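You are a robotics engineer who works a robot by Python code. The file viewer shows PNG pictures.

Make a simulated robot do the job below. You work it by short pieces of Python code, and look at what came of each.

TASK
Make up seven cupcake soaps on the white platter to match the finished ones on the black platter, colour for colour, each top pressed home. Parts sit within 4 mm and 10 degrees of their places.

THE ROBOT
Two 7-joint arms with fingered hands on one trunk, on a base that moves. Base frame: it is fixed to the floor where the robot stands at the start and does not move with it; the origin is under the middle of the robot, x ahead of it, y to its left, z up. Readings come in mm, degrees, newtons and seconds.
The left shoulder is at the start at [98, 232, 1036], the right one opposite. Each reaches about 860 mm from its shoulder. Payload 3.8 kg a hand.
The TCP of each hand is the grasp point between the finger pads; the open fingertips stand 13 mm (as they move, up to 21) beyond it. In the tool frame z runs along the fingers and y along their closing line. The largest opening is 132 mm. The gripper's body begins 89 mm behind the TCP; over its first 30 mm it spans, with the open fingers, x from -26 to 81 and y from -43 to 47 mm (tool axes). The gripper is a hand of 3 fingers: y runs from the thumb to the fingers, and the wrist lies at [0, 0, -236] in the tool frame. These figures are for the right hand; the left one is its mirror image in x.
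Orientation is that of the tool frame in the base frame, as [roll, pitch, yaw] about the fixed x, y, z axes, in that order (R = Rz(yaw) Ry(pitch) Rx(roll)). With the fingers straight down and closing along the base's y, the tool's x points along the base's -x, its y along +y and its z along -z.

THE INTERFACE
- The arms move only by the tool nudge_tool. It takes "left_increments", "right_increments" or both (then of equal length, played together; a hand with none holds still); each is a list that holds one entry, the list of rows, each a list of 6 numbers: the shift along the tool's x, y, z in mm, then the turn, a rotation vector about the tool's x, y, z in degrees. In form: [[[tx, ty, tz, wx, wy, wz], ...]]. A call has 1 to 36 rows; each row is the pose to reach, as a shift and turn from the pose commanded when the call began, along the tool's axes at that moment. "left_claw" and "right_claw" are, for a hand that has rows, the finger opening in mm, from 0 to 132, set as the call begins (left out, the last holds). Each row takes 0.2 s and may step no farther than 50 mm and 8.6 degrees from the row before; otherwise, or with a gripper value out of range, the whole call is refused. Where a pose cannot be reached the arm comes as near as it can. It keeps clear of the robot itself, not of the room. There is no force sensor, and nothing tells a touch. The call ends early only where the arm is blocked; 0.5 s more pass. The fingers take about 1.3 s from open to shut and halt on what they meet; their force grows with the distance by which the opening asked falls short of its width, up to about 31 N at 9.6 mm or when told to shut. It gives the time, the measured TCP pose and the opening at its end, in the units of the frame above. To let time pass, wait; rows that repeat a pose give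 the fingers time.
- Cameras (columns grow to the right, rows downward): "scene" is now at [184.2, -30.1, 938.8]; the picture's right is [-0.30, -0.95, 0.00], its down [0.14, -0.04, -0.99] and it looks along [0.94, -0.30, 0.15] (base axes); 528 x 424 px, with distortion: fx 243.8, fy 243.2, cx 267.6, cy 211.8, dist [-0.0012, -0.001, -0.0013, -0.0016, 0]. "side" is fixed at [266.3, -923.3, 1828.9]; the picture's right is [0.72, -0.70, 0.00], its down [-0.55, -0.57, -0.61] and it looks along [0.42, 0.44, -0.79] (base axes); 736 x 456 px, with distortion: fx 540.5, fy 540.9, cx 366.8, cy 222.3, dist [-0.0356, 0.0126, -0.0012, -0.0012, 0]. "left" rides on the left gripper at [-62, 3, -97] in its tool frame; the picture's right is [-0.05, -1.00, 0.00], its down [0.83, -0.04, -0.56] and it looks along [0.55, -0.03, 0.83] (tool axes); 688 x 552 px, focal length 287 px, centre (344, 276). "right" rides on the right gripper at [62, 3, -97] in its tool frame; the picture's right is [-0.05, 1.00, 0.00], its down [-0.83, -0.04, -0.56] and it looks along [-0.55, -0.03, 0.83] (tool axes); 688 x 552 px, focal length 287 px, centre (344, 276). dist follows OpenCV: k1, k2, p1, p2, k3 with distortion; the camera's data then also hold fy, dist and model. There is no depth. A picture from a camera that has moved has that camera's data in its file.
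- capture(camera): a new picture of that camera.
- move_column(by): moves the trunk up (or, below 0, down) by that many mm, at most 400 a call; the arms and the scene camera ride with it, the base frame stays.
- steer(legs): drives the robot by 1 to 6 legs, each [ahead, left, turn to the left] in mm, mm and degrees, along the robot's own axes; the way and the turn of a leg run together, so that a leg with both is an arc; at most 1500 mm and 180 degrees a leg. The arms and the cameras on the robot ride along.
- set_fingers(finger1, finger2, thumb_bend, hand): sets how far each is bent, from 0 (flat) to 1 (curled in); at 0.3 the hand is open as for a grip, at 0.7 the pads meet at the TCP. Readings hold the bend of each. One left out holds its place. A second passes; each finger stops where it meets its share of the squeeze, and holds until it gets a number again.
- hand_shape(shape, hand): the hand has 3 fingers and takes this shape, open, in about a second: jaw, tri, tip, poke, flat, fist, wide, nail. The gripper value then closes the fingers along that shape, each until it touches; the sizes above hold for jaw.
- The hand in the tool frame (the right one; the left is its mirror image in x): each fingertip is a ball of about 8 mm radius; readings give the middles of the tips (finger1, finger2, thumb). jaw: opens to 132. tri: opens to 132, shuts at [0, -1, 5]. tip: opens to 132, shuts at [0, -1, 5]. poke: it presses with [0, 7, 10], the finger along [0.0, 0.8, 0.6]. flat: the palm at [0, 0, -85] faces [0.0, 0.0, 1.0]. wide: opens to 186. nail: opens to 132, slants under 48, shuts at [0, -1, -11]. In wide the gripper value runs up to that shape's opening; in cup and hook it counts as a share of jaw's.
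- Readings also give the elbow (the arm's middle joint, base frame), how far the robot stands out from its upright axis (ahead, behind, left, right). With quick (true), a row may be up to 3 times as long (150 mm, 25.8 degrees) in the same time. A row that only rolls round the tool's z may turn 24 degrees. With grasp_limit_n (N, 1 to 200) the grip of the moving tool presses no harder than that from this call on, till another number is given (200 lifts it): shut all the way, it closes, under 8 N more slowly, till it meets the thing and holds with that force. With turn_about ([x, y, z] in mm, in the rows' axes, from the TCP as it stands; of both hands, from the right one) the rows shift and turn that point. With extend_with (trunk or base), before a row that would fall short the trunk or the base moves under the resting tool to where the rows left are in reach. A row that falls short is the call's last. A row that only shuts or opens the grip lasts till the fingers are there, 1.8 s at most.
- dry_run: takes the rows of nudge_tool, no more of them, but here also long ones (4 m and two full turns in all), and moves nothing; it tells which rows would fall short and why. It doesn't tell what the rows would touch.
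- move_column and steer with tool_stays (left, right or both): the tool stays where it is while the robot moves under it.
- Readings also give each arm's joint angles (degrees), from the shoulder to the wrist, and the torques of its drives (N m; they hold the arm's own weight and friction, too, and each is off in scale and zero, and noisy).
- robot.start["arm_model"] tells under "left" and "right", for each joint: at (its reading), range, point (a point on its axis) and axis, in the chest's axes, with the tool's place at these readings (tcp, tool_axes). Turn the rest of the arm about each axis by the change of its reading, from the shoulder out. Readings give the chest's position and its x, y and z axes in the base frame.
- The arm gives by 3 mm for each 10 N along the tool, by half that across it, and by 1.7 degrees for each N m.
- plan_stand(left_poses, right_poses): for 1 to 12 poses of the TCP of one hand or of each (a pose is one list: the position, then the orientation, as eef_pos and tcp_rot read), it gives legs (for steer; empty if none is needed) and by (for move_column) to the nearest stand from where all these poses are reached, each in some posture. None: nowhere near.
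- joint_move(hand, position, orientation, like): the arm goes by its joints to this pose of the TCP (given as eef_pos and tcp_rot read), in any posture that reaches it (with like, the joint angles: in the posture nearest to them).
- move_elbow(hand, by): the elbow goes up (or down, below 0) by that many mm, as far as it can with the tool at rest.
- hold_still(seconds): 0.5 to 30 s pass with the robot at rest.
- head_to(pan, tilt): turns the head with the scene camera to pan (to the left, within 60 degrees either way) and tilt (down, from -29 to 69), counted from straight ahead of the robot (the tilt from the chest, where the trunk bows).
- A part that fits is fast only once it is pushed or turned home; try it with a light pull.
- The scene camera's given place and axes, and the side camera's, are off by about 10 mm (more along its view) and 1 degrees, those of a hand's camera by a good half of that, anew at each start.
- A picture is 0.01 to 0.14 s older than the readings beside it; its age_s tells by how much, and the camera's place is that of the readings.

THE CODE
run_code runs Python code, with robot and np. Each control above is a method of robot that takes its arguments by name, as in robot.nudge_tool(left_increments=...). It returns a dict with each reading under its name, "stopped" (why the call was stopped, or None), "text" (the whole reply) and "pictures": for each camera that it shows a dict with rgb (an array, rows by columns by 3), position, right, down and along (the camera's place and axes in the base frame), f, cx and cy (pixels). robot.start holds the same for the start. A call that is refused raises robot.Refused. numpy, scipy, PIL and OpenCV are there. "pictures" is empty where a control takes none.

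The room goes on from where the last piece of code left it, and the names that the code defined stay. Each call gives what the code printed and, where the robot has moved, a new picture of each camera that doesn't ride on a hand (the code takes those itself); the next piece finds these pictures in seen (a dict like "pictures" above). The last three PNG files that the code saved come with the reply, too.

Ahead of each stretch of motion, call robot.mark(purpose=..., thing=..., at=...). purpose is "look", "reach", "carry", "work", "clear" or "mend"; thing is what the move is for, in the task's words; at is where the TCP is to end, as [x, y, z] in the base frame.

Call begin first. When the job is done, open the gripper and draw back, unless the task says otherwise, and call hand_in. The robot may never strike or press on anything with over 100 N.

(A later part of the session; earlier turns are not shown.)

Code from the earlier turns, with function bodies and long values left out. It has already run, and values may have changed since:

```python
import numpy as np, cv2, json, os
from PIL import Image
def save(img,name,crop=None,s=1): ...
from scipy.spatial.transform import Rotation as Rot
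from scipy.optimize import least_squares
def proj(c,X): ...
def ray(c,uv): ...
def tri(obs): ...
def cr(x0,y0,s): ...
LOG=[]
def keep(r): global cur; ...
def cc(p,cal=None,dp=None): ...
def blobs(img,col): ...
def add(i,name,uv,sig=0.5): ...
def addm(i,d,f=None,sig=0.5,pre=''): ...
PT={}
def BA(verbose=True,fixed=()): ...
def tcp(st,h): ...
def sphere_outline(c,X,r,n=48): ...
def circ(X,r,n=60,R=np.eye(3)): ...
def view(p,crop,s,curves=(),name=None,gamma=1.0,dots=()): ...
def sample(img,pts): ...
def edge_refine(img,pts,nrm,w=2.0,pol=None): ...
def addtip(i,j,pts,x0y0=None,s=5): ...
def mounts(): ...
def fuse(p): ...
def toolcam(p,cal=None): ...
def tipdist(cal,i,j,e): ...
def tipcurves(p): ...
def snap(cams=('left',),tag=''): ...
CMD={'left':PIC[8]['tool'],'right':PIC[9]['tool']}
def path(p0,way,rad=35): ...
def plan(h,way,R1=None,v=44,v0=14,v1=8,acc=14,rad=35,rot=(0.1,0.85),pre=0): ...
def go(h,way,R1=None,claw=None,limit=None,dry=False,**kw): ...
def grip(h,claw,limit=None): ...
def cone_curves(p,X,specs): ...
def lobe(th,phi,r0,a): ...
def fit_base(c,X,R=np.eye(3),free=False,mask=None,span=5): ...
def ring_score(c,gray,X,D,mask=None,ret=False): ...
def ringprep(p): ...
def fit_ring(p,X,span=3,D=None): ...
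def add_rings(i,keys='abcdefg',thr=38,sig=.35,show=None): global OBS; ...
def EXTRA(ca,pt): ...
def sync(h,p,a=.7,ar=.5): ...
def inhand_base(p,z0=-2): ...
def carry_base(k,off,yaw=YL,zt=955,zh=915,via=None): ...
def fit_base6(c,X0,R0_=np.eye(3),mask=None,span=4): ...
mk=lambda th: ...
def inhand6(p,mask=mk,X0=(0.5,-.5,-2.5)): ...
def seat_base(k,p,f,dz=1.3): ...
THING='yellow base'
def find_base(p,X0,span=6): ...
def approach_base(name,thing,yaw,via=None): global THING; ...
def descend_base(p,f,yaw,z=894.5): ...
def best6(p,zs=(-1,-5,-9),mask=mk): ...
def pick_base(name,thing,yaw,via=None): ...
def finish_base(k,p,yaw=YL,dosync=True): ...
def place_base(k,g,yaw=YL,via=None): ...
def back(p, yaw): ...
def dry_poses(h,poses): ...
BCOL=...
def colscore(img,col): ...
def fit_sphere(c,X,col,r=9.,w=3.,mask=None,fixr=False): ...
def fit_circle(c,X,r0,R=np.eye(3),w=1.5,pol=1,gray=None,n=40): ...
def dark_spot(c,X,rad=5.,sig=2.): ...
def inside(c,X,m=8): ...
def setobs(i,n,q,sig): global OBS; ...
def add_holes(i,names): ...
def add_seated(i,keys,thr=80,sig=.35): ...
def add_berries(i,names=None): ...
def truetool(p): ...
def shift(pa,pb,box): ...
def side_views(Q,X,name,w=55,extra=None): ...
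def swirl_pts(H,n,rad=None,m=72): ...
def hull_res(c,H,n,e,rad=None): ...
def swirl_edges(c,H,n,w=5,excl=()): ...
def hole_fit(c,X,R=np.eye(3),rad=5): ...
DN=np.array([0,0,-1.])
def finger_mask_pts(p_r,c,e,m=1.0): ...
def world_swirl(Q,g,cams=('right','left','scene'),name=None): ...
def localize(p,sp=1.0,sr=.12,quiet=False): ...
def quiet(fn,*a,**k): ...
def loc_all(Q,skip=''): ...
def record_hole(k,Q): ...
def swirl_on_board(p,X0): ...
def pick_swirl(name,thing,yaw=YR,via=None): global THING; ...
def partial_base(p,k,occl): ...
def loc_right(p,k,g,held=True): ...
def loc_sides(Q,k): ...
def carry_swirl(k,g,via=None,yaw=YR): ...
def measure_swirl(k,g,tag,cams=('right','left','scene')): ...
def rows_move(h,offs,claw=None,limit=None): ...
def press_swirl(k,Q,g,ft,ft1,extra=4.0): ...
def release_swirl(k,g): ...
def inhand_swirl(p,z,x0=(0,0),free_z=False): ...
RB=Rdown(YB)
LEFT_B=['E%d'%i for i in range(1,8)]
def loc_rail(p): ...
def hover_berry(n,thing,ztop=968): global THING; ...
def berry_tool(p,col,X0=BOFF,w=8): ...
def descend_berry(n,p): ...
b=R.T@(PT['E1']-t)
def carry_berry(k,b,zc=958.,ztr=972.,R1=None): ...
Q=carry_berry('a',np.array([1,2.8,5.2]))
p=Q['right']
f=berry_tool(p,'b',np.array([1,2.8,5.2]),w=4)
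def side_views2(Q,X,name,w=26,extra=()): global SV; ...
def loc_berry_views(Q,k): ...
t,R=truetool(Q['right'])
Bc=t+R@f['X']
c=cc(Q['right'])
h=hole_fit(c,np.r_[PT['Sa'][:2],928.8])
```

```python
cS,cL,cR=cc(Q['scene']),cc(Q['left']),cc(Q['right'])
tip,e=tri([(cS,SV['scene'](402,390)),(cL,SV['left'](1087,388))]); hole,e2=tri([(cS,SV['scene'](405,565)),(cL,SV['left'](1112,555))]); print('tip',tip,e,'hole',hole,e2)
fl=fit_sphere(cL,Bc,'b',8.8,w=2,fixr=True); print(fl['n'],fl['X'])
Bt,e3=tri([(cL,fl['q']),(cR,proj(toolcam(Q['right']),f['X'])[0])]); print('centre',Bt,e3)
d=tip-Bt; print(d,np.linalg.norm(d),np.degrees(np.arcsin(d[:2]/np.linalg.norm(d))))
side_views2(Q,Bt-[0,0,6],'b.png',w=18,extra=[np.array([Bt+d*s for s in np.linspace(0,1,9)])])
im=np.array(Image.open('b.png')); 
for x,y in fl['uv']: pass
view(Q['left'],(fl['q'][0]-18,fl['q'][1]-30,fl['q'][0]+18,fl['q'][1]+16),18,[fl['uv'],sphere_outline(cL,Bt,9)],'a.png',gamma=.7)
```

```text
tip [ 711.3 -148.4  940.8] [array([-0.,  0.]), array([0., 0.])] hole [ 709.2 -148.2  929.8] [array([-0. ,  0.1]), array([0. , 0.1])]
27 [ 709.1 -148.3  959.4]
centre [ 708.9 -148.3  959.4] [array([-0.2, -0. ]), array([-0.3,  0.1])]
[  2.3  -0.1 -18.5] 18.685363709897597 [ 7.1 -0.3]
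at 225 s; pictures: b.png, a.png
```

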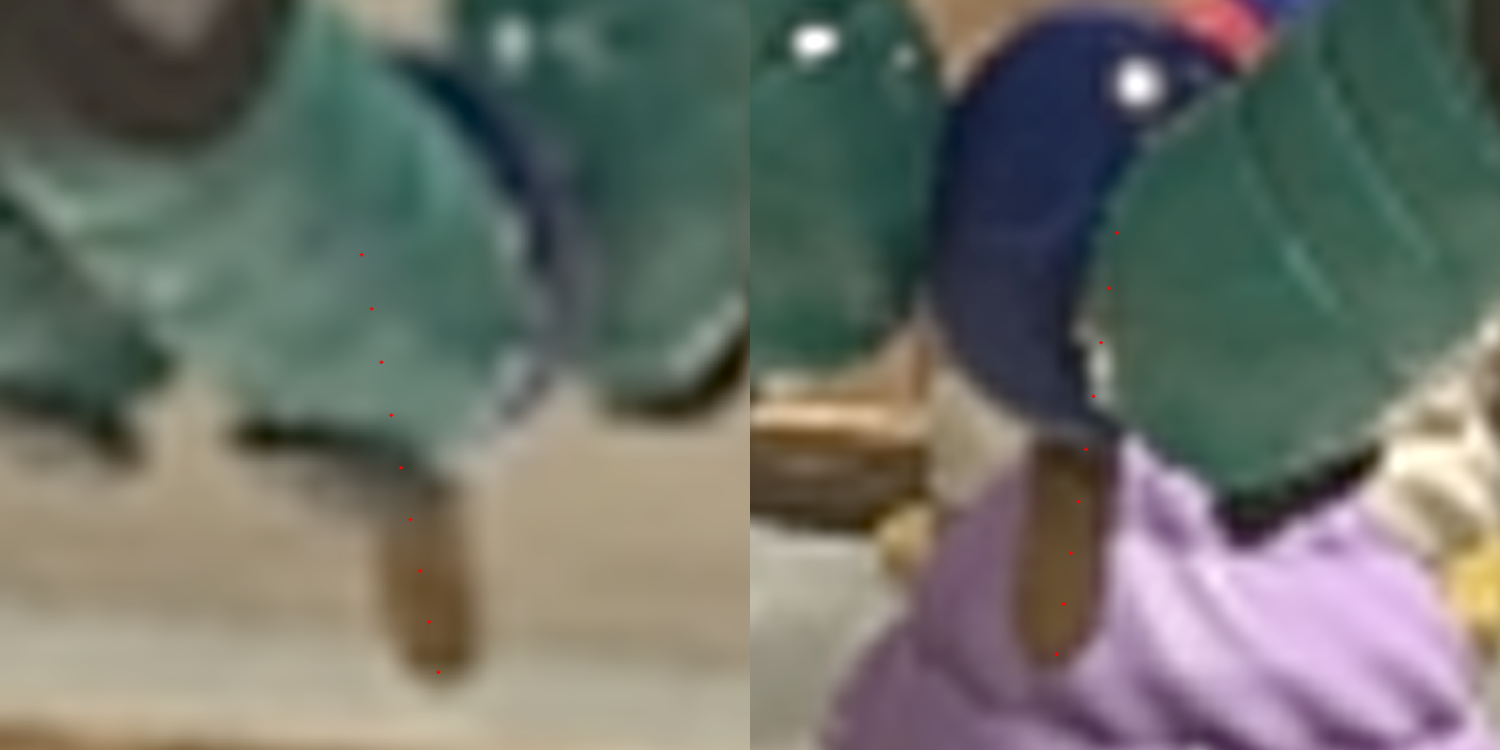

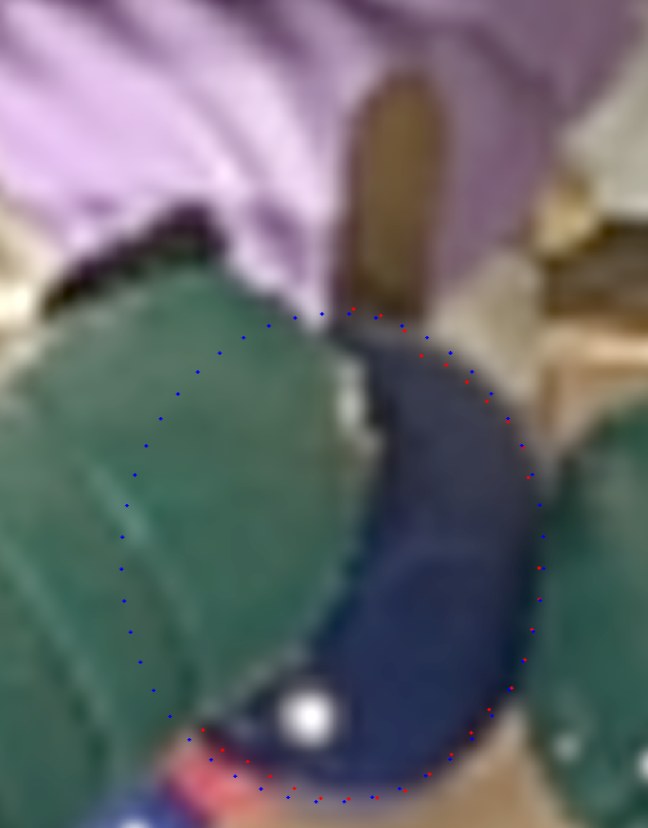

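```python
def align_vec(d):
    d=d/np.linalg.norm(d); ax=np.cross(d,DN); s_=np.linalg.norm(ax); return Rot.from_rotvec(ax/(s_+1e-12)*np.arcsin(min(1,s_))).as_matrix()
t,R=truetool(Q['right']); CMD['right']=(t,CMD['right'][1])
Ra=align_vec(np.array([np.tan(np.radians(4.7)),-0.005,-1])); tgt=np.r_[hole[:2],932.5]
tip_t=R.T@(tip-t)
r=go('right',[tgt+Ra@(t-tip)],Ra@CMD['right'][1],v0=3.5,v1=2.5,acc=1,rot=(0,.8))
Q=snap(('right','scene','left'),'bpre_a'); loc_berry_views(Q,'a'); t,R=truetool(Q['right']); f=berry_tool(Q['right'],'b',f['X'],w=3); print('tip by hand pose',t+R@tip_t)
side_views2(Q,PT['Sa']+[0,0,40],'b.png',w=20,extra=[np.array([np.r_[hole[:2],z] for z in (929.8,935,940,945,950)])])
```

```text
right 3 rows t 226.1 pos [ 712.  -147.8  956.5] err [0.2 0.1 0.5] rot err [-0.14 -0.29 -0.03] open 10.4
loc right [-0.46 -0.5   0.68  0.   -0.04 -0.03] [('Sa', [0.4, -0.0]), ('Sb', [-0.1, -0.0]), ('Sc', [-0.0, -0.1]), ('Sg', [-0.2, 0.1])]
[('a', 61, 85), ('b', 87, 88), ('c', 80, 79), ('g', 79, 90)]
berry in tool: ray point [0.9 2.8 5.1] by size [-0.9  2.9  8.2] r 8.47 n 24
tip by hand pose [ 709.4 -148.5  932. ]
at 226 s; pictures: scene, side, b.png
```

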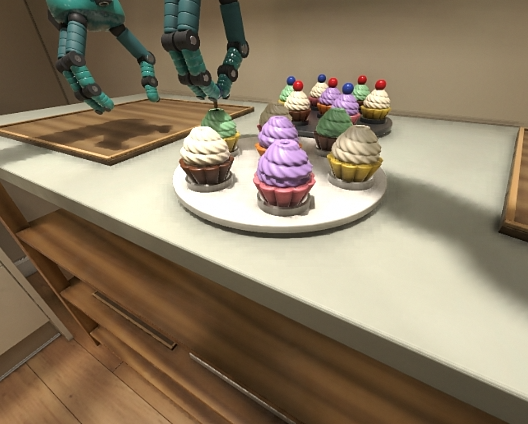

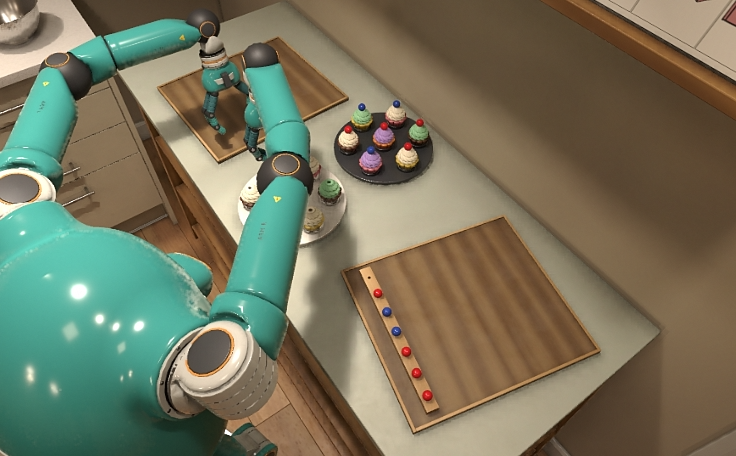

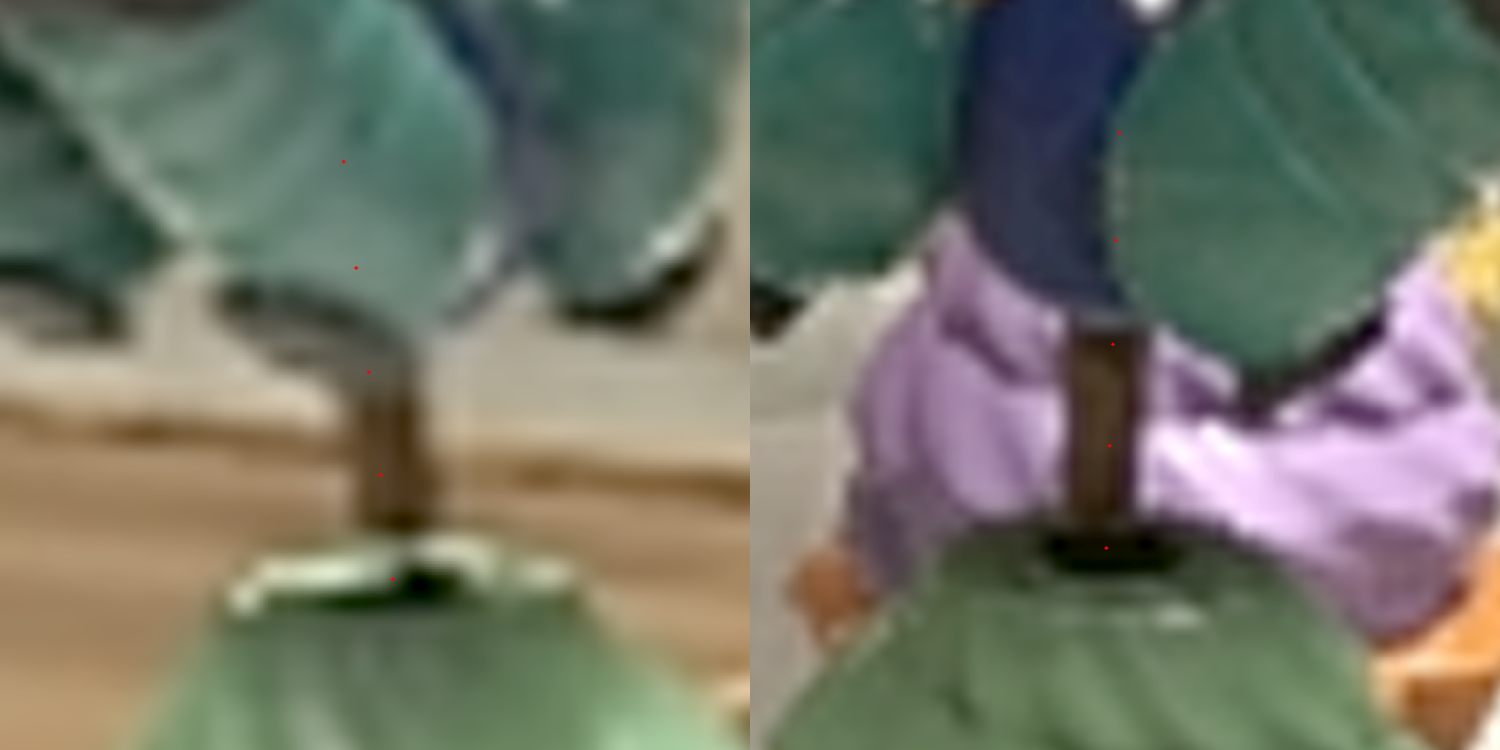

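```python
def berry_world(Q,col,Bc):
    ob=[]; cR=cc(Q['right']); f=fit_sphere(cR,Bc,col,8.6,w=5,fixr=True); f=fit_sphere(cR,f['X'],col,8.6,w=2,fixr=True); ob.append((cR,f['q'])); ns=[f['n']]
    cL=cc(Q['left']); fl=fit_sphere(cL,f['X'],col,8.6,w=2.5,fixr=True)
    if fl and fl['n']>=14: ob.append((cL,fl['q'])); ns.append(fl['n'])
    if len(ob)<2: print('one view only',f['X']); return f['X']
    X,e=tri(ob); print('berry centre',X,e,ns); return X
offs=[[-.5,0.1,-z] for z in (2.5,5.5,8.5,11.5,14,15.6)]
robot.mark(purpose='work',thing='blue berry',at=[float(v) for v in CMD['right'][0]+offs[-1]])
r=rows_move('right',offs,claw=0,limit=13); print(r['right_fingertips'])
Q=snap(('right','scene','left'),'bin_a'); loc_berry_views(Q,'a'); t,R=truetool(Q['right']); f=berry_tool(Q['right'],'b',f['X'],w=4); print('tool',t)
X=berry_world(Q,'b',t+R@f['X'])
side_views2(Q,PT['Sa']+[0,0,28],'b.png',w=35,extra=[np.array([np.r_[hole[:2],z] for z in (929.8,937.5,946.2)])])
view(Q['right'],(270,170,460,340),5,[f['uv']],'a.png',gamma=.7)
```

```text
rows 6 t 227.7 err [ 1.6 -0.5  1.5] open 10.9 torques [15.55, 3.95, 3.24]
[[12.5, 14.0, 5.6], [-12.3, 10.9, 4.7], [0.2, -11.4, 3.4]]
loc right [ 0.56 -0.34  0.36 -0.   -0.01  0.02] [('Sa', [-0.2, 0.5]), ('Sb', [0.0, 0.0]), ('Sc', [0.1, -0.1]), ('Sg', [-0.1, -0.1])]
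[('a', 54, 71), ('b', 86, 89), ('c', 76, 75), ('g', 73, 87)]
berry in tool: ray point [0.6 3.1 5. ] by size [0.3 3.1 5.6] r 8.65 n 23
tool [ 711.7 -147.8  941.3]
berry centre [ 708.2 -148.1  937.6] [array([ 0.1, -0. ]), array([ 0.1, -0. ])] [23, 25]
at 228 s; pictures: scene, side, b.png, a.png
```

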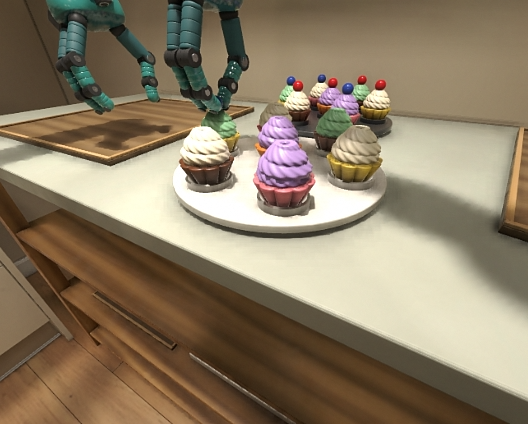

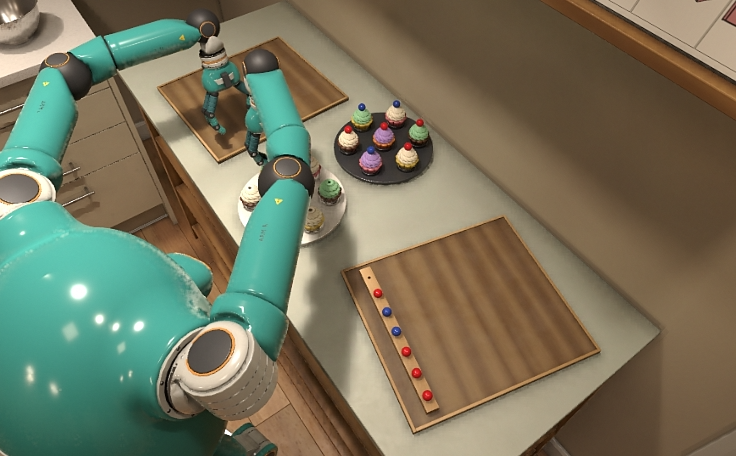

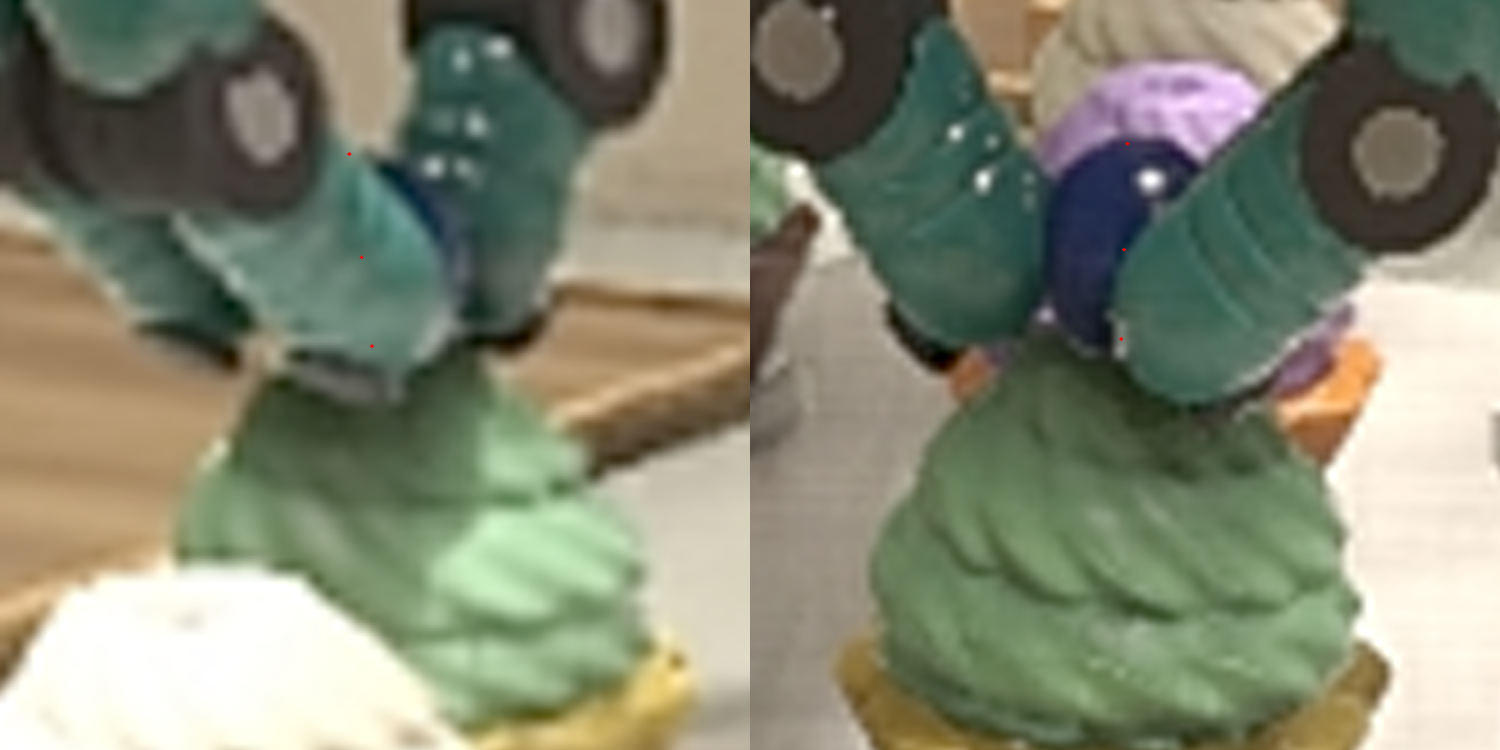

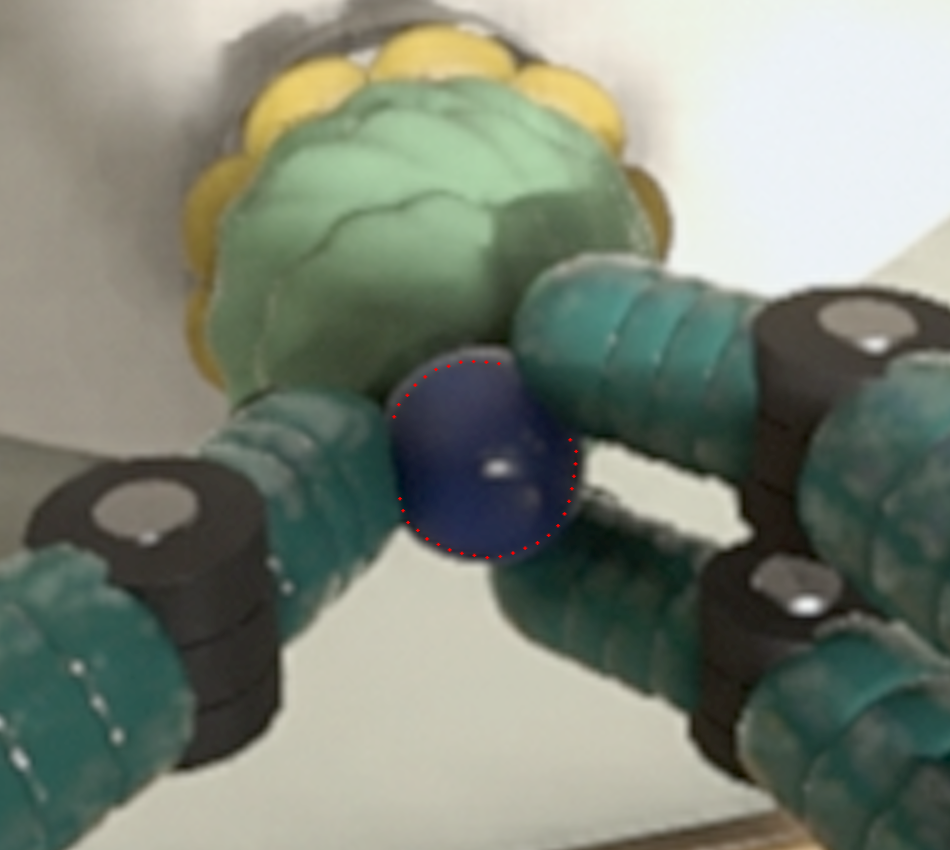

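```python
Q_in=Q
offs=[[0,0,-1.3],[0,0,-2.6]]
r=rows_move('right',offs); print(r['right_fingertips'])
Q=snap(('right','scene','left'),'bin2_a'); loc_berry_views(Q,'a'); t,R=truetool(Q['right']); f=berry_tool(Q['right'],'b',f['X'],w=4); print('tool',t)
X=berry_world(Q,'b',t+R@f['X'])
side_views2(Q,PT['Sa']+[0,0,28],'b.png',w=35,extra=[np.array([np.r_[hole[:2],z] for z in (929.8,937.5,946.2)])])
```

```text
rows 2 t 228.4 err [ 0.5 -0.2  3.3] open 11.1 torques [12.97, 3.44, 2.27]
[[11.7, 14.3, 4.1], [-12.3, 10.9, 4.7], [0.2, -11.4, 3.4]]
loc right [ 0.04 -0.43  0.36  0.   -0.04  0.02] [('Sa', [0.3, 0.1]), ('Sb', [-0.0, -0.0]), ('Sc', [0.1, -0.1]), ('Sg', [-0.1, 0.1])]
[('a', 53, 80), ('b', 88, 89), ('c', 75, 75), ('g', 78, 86)]
berry in tool: ray point [0.3 3.4 4.8] by size [0.8 3.3 3.9] r 8.77 n 22
tool [ 711.7 -147.8  940.5]
berry centre [ 708.2 -148.1  937.5] [array([-0.,  0.]), array([-0.,  0.])] [20, 24]
at 228 s; pictures: scene, side, b.png
```

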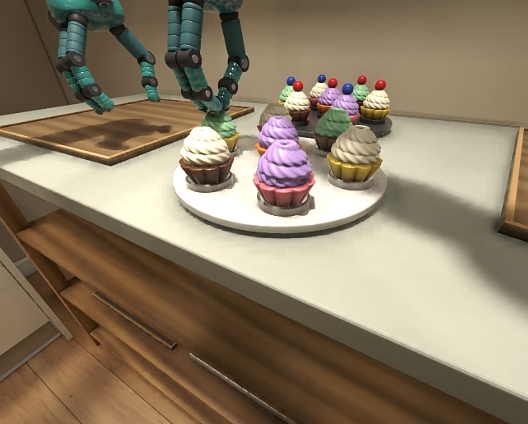

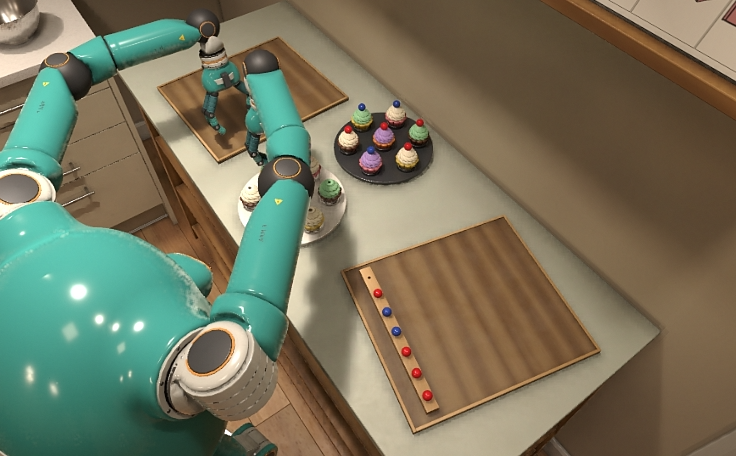

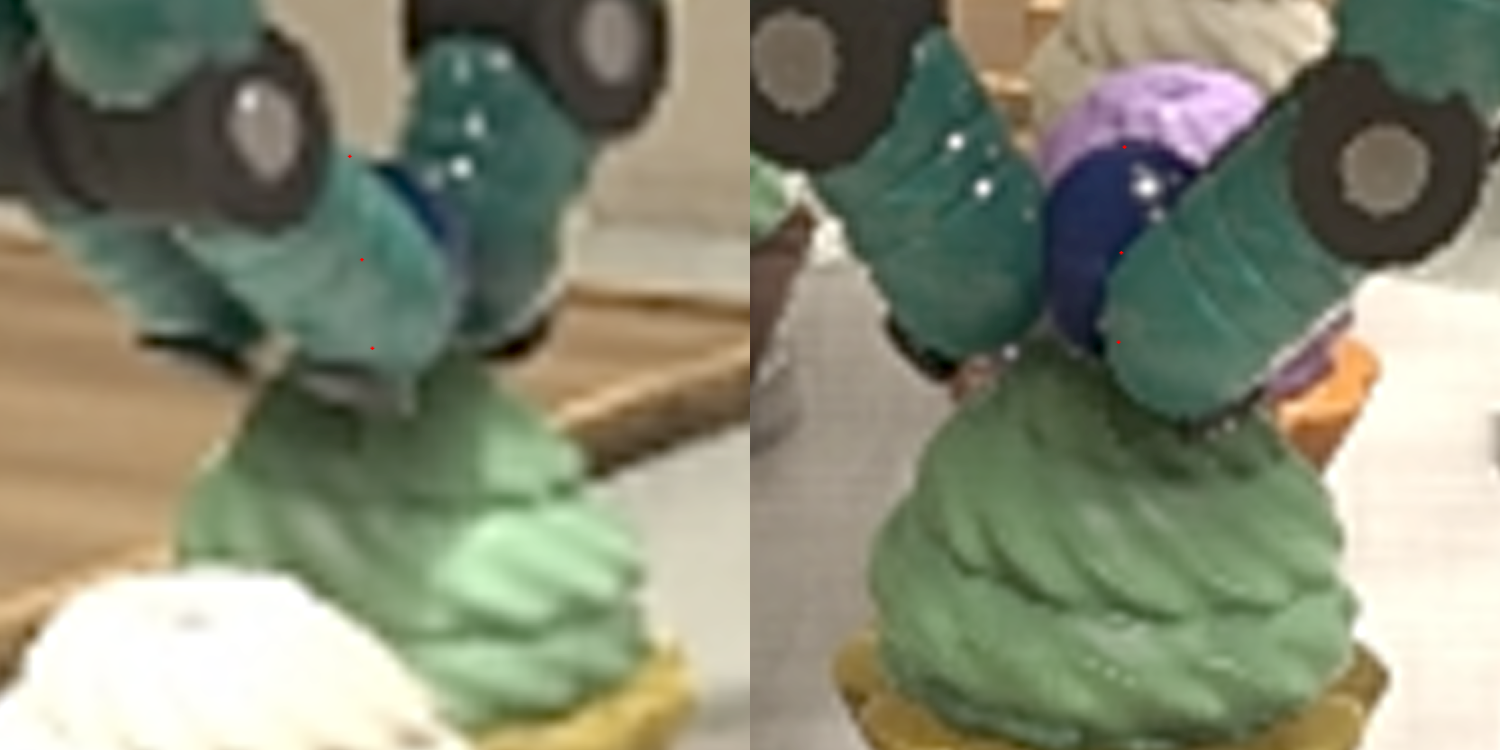

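```python
def release_berry(k,col):
    robot.mark(purpose='clear',thing=THING,at=[float(v) for v in CMD['right'][0]+[0,0,3]])
    r=rows_move('right',[[0,0,2.0],[0,0,3.0]],claw=30)
    Q=snap(('right','scene','left'),'brel_'+k); quiet(loc_berry_views,Q,k); t,R=truetool(Q['right']); X=berry_world(Q,col,np.r_[PT['S'+k][:2],937.5]); DONE[k]=X; print('DONE',k,X,'off',(X-PT['S'+k])[:2])
    c0,R0_=CMD['right']; CMD['right']=(c0+.6*(t-c0),R0_); return Q
DONE={}; BOFF=np.array([0,2.7,5.0])
def pick_berry(n,thing):
    p,cu=hover_berry(n,thing,ztop=975)
    p,b,f=descend_berry(n,p); i1=view(p,(270,170,460,340),3.5,[f['uv']],gamma=.7); save(i1,'c.png')
    e=f['X']-BOFF; assert np.abs(e).max()<3.5 and f['n']>=26
    e=RB@(e*np.array([1,1,.8])); e=e if np.linalg.norm(e)>.6 else 0*e
    if np.any(e): r=rows_move('right',[e]*4,claw=0,limit=7.5)
    else: r=grip('right',0,7.5)
    if r['right_opening']>14: r=grip('right',0,7.5)
    p=snap(('right',),'grip'+n)['right']; f=berry_tool(p,BCOL[n],BOFF,w=5); print(r['right_fingertips'])
    save(np.hstack([i1,view(p,(270,170,460,340),3.5,[f['uv']],gamma=.7)]),'c.png')
    assert 8<r['right_opening']<14.5
    LEFT_B.remove(n); return f['X']
def look_berry(k,Q,col,b):
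    quiet(loc_berry_views,Q,k); t,R=truetool(Q['right']); f=berry_tool(Q['right'],col,b,w=4); Bc=berry_world(Q,col,t+R@f['X']); print('by hand',t+R@f['X'],'seat',PT['S'+k])
    side_views2(Q,PT['S'+k]+[0,0,45],'b.png',w=22,extra=[np.array([np.r_[PT['S'+k][:2],z] for z in (929.8,935,940,945)]),np.array([Bc-[0,0,d] for d in (0,9,14,18.6)])])
    view(Q['right'],(270,170,460,340),4,[f['uv'],proj(cc(Q['right']),circ(np.r_[PT['S'+k][:2],928.6],2.9,16))],'a.png',gamma=.7)
    return Bc,f['X']
LEFT_B.remove('E1')
release_berry('a','b')
b=pick_berry('E2','red berry')
Q=carry_berry('g',b,zc=955.5); Bc,b=look_berry('g',Q,'r',b)
```

```text
rows 2 t 229.3 err [ 1.7  0.4 -1.1] open 24.2 torques [17.02, 6.02, 3.61]
berry centre [ 708.7 -148.4  937.7] [array([-0.2,  0. ]), array([-0.1, -0. ])] [38, 34]
DONE a [ 708.7 -148.4  937.7] off [-0.1  0.4]
right 13 rows t 232.4 pos [ 660.  -554.3  923.8] err [-2.  -1.  -1.2] rot err [-0.12 -0.07 -0.2 ] open 30.1
loc right [-0.23  0.13 -2.1  -0.   -0.03  0.03] [('E2', [-0.3, 0.3]), ('E3', [0.2, -0.2])]
tool [ 660.9 -555.   925.7] cmd [ 662.  -553.3  925. ]
right 5 rows t 233.8 pos [ 662.4 -551.7  896. ] err [0.4 1.6 0.6] rot err [-0.22 -0.04 -0.2 ] open 30.1
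loc right [-0.4  -0.88 -0.62  0.01  0.02 -0.06] [('E2', [0.3, 0.1]), ('E3', [-0.3, -0.1])]
berry by localisation [-0.2  2.7  5.3] [[12.4, 22.0, 5.2], [-11.8, 22.6, 5.3], [-0.2, -23.7, 3.9]]
berry in tool: ray point [-0.2  2.6  5.3] by size [1.8 2.4 1.9] r 8.97 n 47
grip t 235.1 open 10.3 tips [[11.6, 17.1, 5.2], [-12.7, 14.5, 6.4], [0.2, -12.0, 3.8]] err [-0.1  1.9  1. ]
berry in tool: ray point [0.5 4.4 5.2] by size [1.6 4.3 3.3] r 8.85 n 32
[[11.6, 17.1, 5.2], [-12.7, 14.5, 6.4], [0.2, -12.0, 3.8]]
right 15 rows t 238.6 pos [ 630.7 -179.9  960.1] err [-0.9  1.9 -0.6] rot err [-0.25 -0.14 -0.2 ] open 9.4
berry in tool: ray point [0.5 4.4 5.2] by size [1.  4.4 4.4] r 8.76 n 23
berry centre [ 626.1 -179.8  954.4] [array([0.2, 0. ]), array([ 0.1, -0. ])] [24, 23]
by hand [ 626.3 -179.3  953.4] seat [ 627.3 -181.2  899.1]
at 239 s; pictures: scene, side, c.png, b.png, a.png
```

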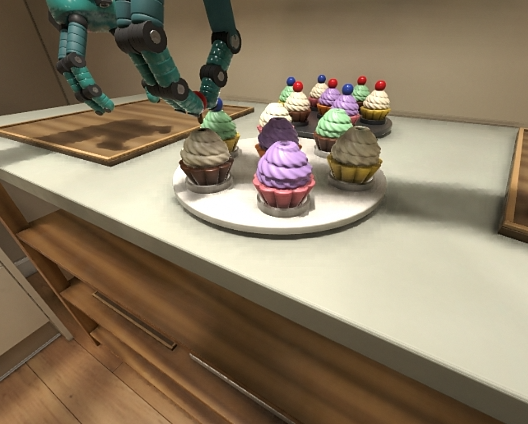

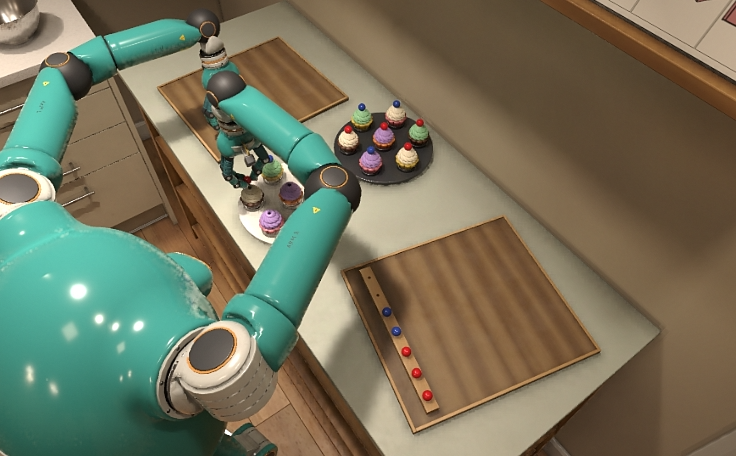

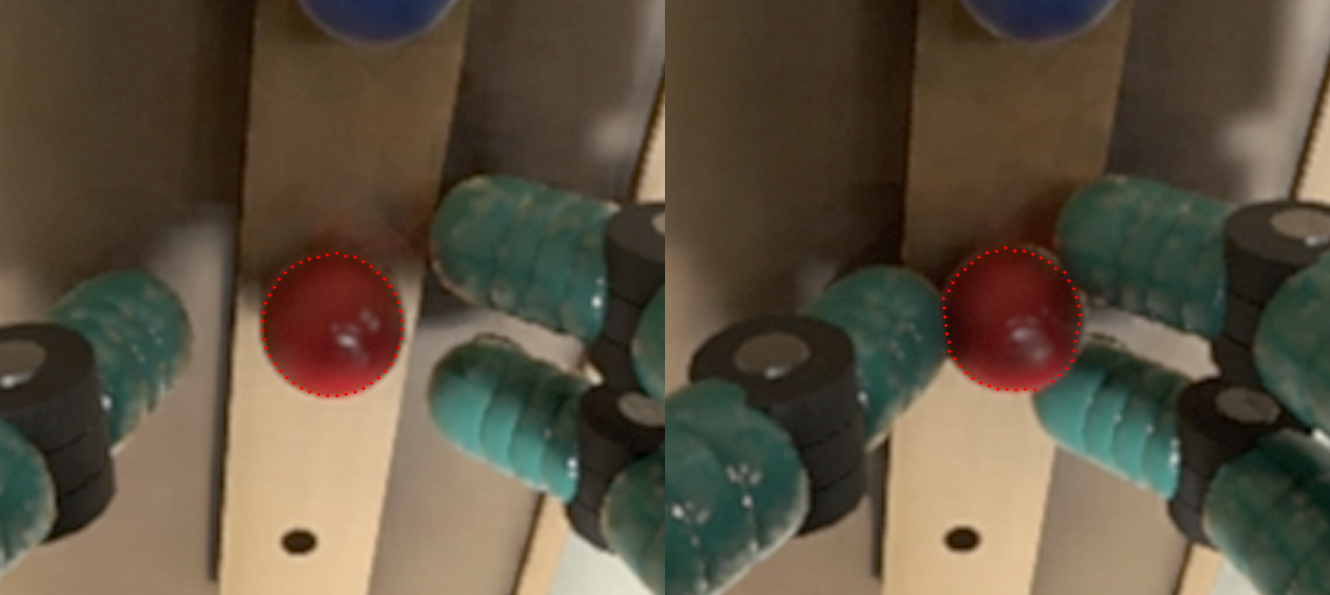

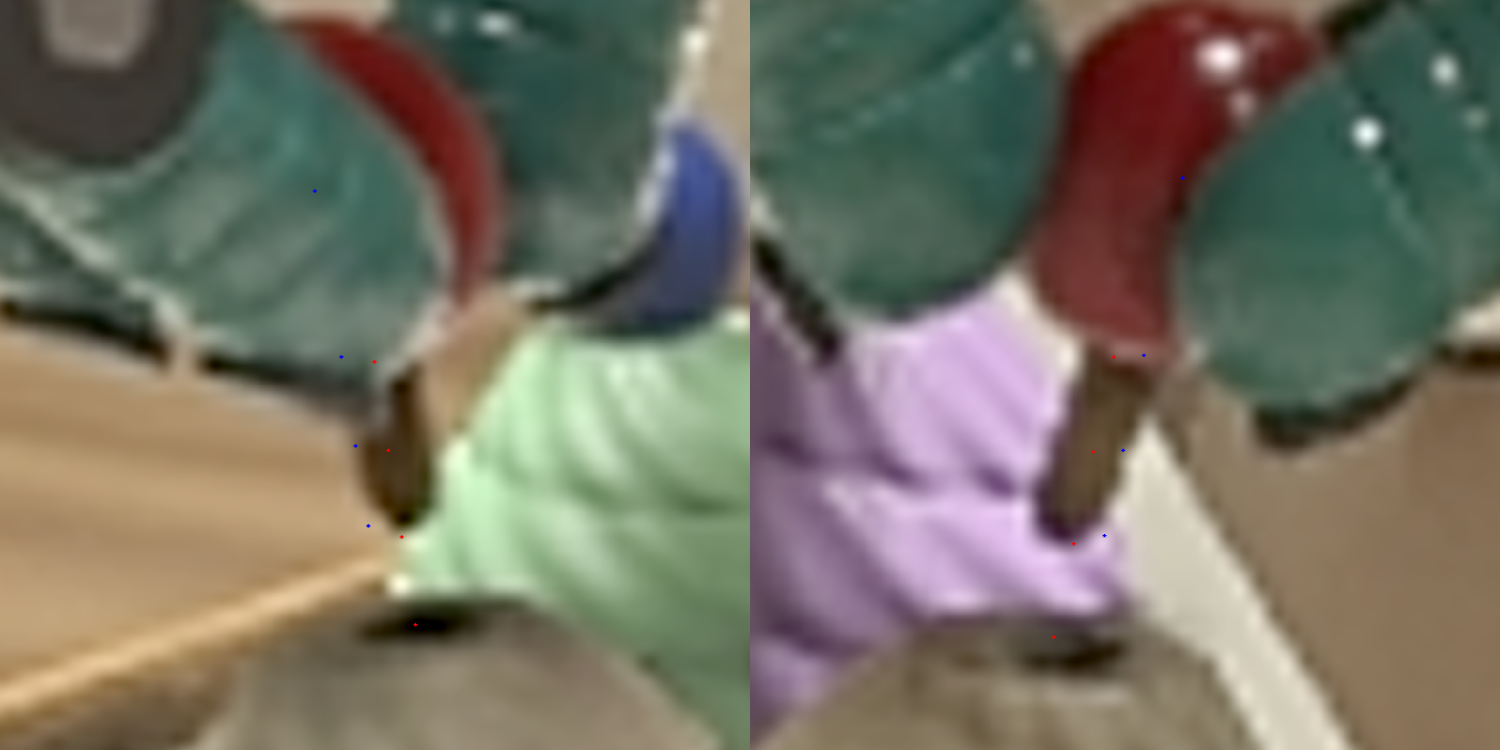

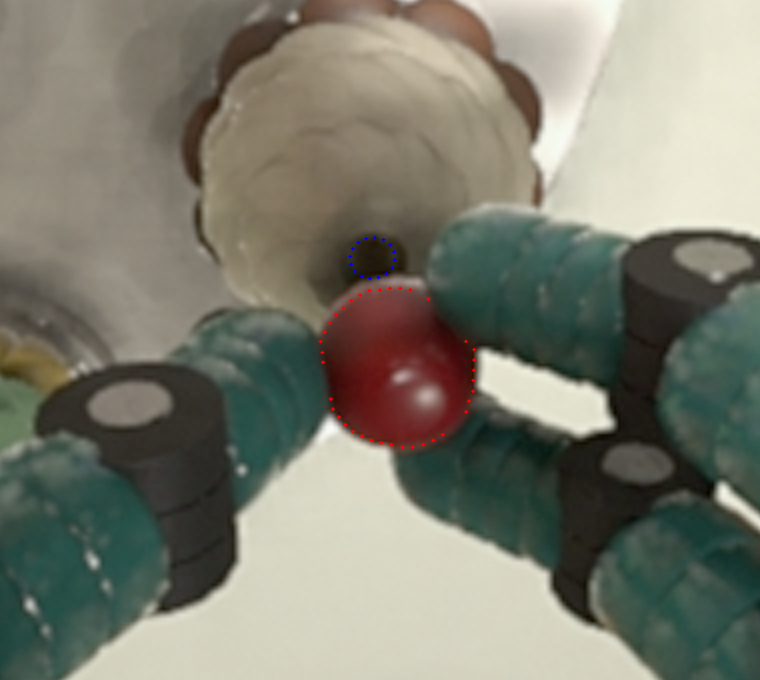

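```python
def peg_pose(Q,Bc,tipS,tipL):
    cS,cL=cc(Q['scene']),cc(Q['left']); ob=[]
    if tipS is not None: ob.append((cS,SV['scene'](*tipS)))
    if tipL is not None: ob.append((cL,SV['left'](*tipL)))
    def f(x):
        d=np.r_[x,-1.]; T=Bc+18.3*d/np.linalg.norm(d); r=[]
        for c,uv in ob:
            rr=ray(c,uv); hz=np.cross(rr,[0,0,1.]); hz/=np.linalg.norm(hz); r.append(hz@(T-c['position'])/.3)
        return np.r_[r,(x-PRIOR)/.08]
    PRIOR=(RB@np.array([0,-.07,0]))[:2]
    s=least_squares(f,[0,0]); d=np.r_[s.x,-1.]; d/=np.linalg.norm(d); T=Bc+18.3*d
    print('tip',T,'lean',np.degrees(np.arcsin(d[:2])),'res',s.fun, tri(ob)[0] if len(ob)>1 else '')
    return T,d
def insert_berry(k,Q,Bc,T,d,col,dh=(0,0),gain=.8,extra=4.0):
    t,R=truetool(Q['right']); Rc=CMD['right'][1]; CMD['right']=(t,Rc)
    dd=np.r_[d[:2]*gain,d[2]]; Ra=align_vec(dd); rv=Rot.from_matrix(Rc.T@Ra@Rc).as_rotvec(degrees=True); assert np.linalg.norm(rv)<12
    Hxy=PT['S'+k][:2]+np.array(dh); zend=937.5-18.3-extra
    zs=[(T[2]+931.8)/2,931.8,929.5,926.5,923.2,920,(920+zend)/2-.6,zend]; rows=[]
    for i,z in enumerate(zs):
        w=.65 if i==0 else 1.; Rw=Rot.from_rotvec(Rot.from_matrix(Ra).as_rotvec()*w).as_matrix()
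        tipw=np.r_[T[:2]+w*(Hxy-T[:2]),z]; tt=tipw+Rw@(t-T); rows.append([*map(float,Rc.T@(tt-t)),*map(float,rv*w)])
    robot.mark(purpose='work',thing=THING,at=[float(v) for v in tt])
    r=keep(robot.nudge_tool(right_increments=[rows],right_claw=0.,grasp_limit_n=13)); CMD['right']=tcp(r,'right') if r['stopped'] else (tt,Ra@Rc)
    print('err',tcp(r,'right')[0]-tt,'open',r['right_opening'],r['right_joint torques'][:3])
    Q2=snap(('right','scene','left'),'bin_'+k); quiet(loc_berry_views,Q2,k); X=berry_world(Q2,col,np.r_[Hxy,937.5])
    side_views2(Q2,PT['S'+k]+[0,0,28],'b.png',w=35,extra=[np.array([np.r_[Hxy,z] for z in (929.8,937.5,946.2)])])
    return X
T,d=peg_pose(Q,Bc,(399,515),(1066,528))
X=insert_berry('g',Q,Bc,T,d,'r',dh=(-.3,0),gain=.9)
if X[2]<938.6 and np.linalg.norm((X-PT['Sg'])[:2])<2.5: Qr=release_berry('g','r')
```

```text
tip [ 628.1 -180.6  936.3] lean [ 6.4 -2.7] res [-0.1  0.1  0.6 -0.4] [ 628.1 -180.6  936. ]
err [ 1.  -0.8  4.7] open 9.9 [14.32, 3.6, 4.83]
berry centre [ 627.3 -181.6  937.5] [array([0.4, 0. ]), array([ 0.2, -0. ])] [27, 22]
rows 2 t 241.6 err [2.1 0.7 1.9] open 24.9 torques [16.55, 3.44, 6.74]
berry centre [ 627.4 -182.3  937.8] [array([0.1, 0. ]), array([ 0.1, -0. ])] [41, 35]
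DONE g [ 627.4 -182.3  937.8] off [ 0.1 -1.1]
at 242 s; pictures: scene, side, b.png
```

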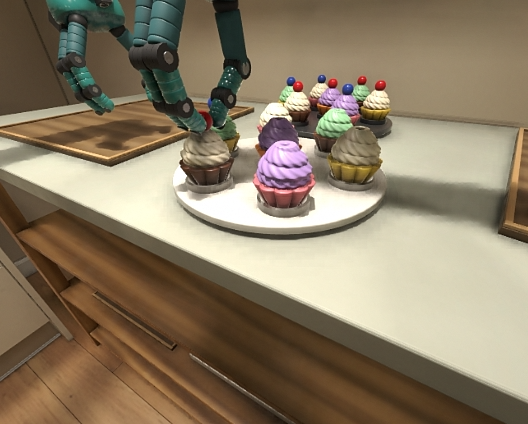

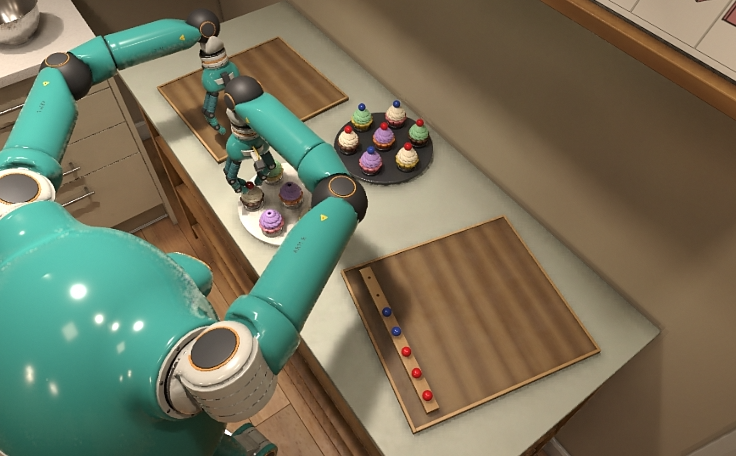

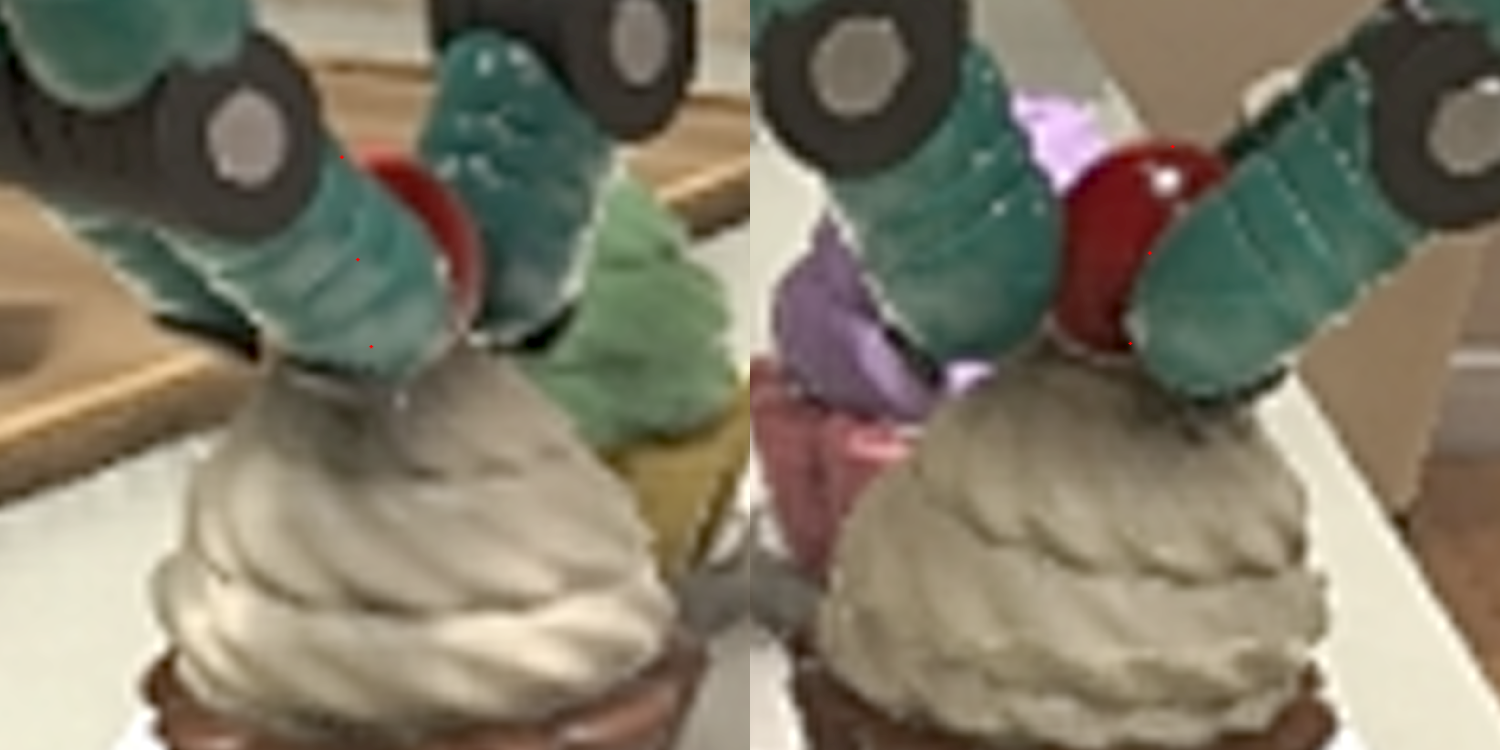

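```python
b=pick_berry('E3','blue berry')
Q=carry_berry('b',b,zc=955.5)
Bc,b=look_berry('b',Q,'b',b)
print(Bc,b)
```

```text
right 13 rows t 244.7 pos [ 645.5 -596.5  926.9] err [ 0.4 -1.2  1.9] rot err [-0.17  0.15 -0.1 ] open 30.7
loc right [ 0.38 -0.49 -0.86  0.03 -0.01  0.04] [('E3', [-0.6, -0.0]), ('E4', [0.8, 0.1]), ('E5', [-0.1, -0.0])]
tool [ 644.6 -597.2  927. ] cmd [ 645.1 -595.3  925. ]
right 5 rows t 245.9 pos [ 644.8 -593.   896.1] err [-0.3  2.3  0.5] rot err [-0.14  0.25 -0.2 ] open 30.7
loc right [ 0.77 -0.38 -0.6   0.02 -0.01  0.06] [('E3', [-0.3, 0.0]), ('E4', [0.3, -0.0])]
berry by localisation [1.3 1.6 6.1] [[11.7, 22.6, 5.1], [-12.3, 23.1, 5.3], [-0.2, -24.0, 3.3]]
berry in tool: ray point [1.2 1.8 6. ] by size [1.4 1.7 5.6] r 8.74 n 33
rows 4 t 247.2 err [0.3 2.3 1. ] open 11.5 torques [9.74, 7.33, 5.8]
berry in tool: ray point [0.7 4.7 5.3] by size [1.9 4.6 3.4] r 8.85 n 26
[[11.8, 19.1, 5.5], [-11.4, 15.9, 5.0], [-0.4, -12.5, 3.2]]
right 16 rows t 250.8 pos [ 784.2 -202.7  960.4] err [ 1.2  1.6 -0.4] rot err [-0.  -0.   0.1] open 8.7
berry in tool: ray point [0.6 6.2 5.2] by size [-0.1  6.3  6.4] r 8.61 n 24
berry centre [ 776.4 -202.1  955.4] [array([ 1.2, -0.6]), array([0.7, 0.1])] [20, 31]
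by hand [ 776.5 -201.6  955.3] seat [ 778.2 -203.8  899. ]
[ 776.4 -202.1  955.4] [0.6 6.2 5.2]
at 251 s; pictures: scene, side, c.png, b.png, a.png
```

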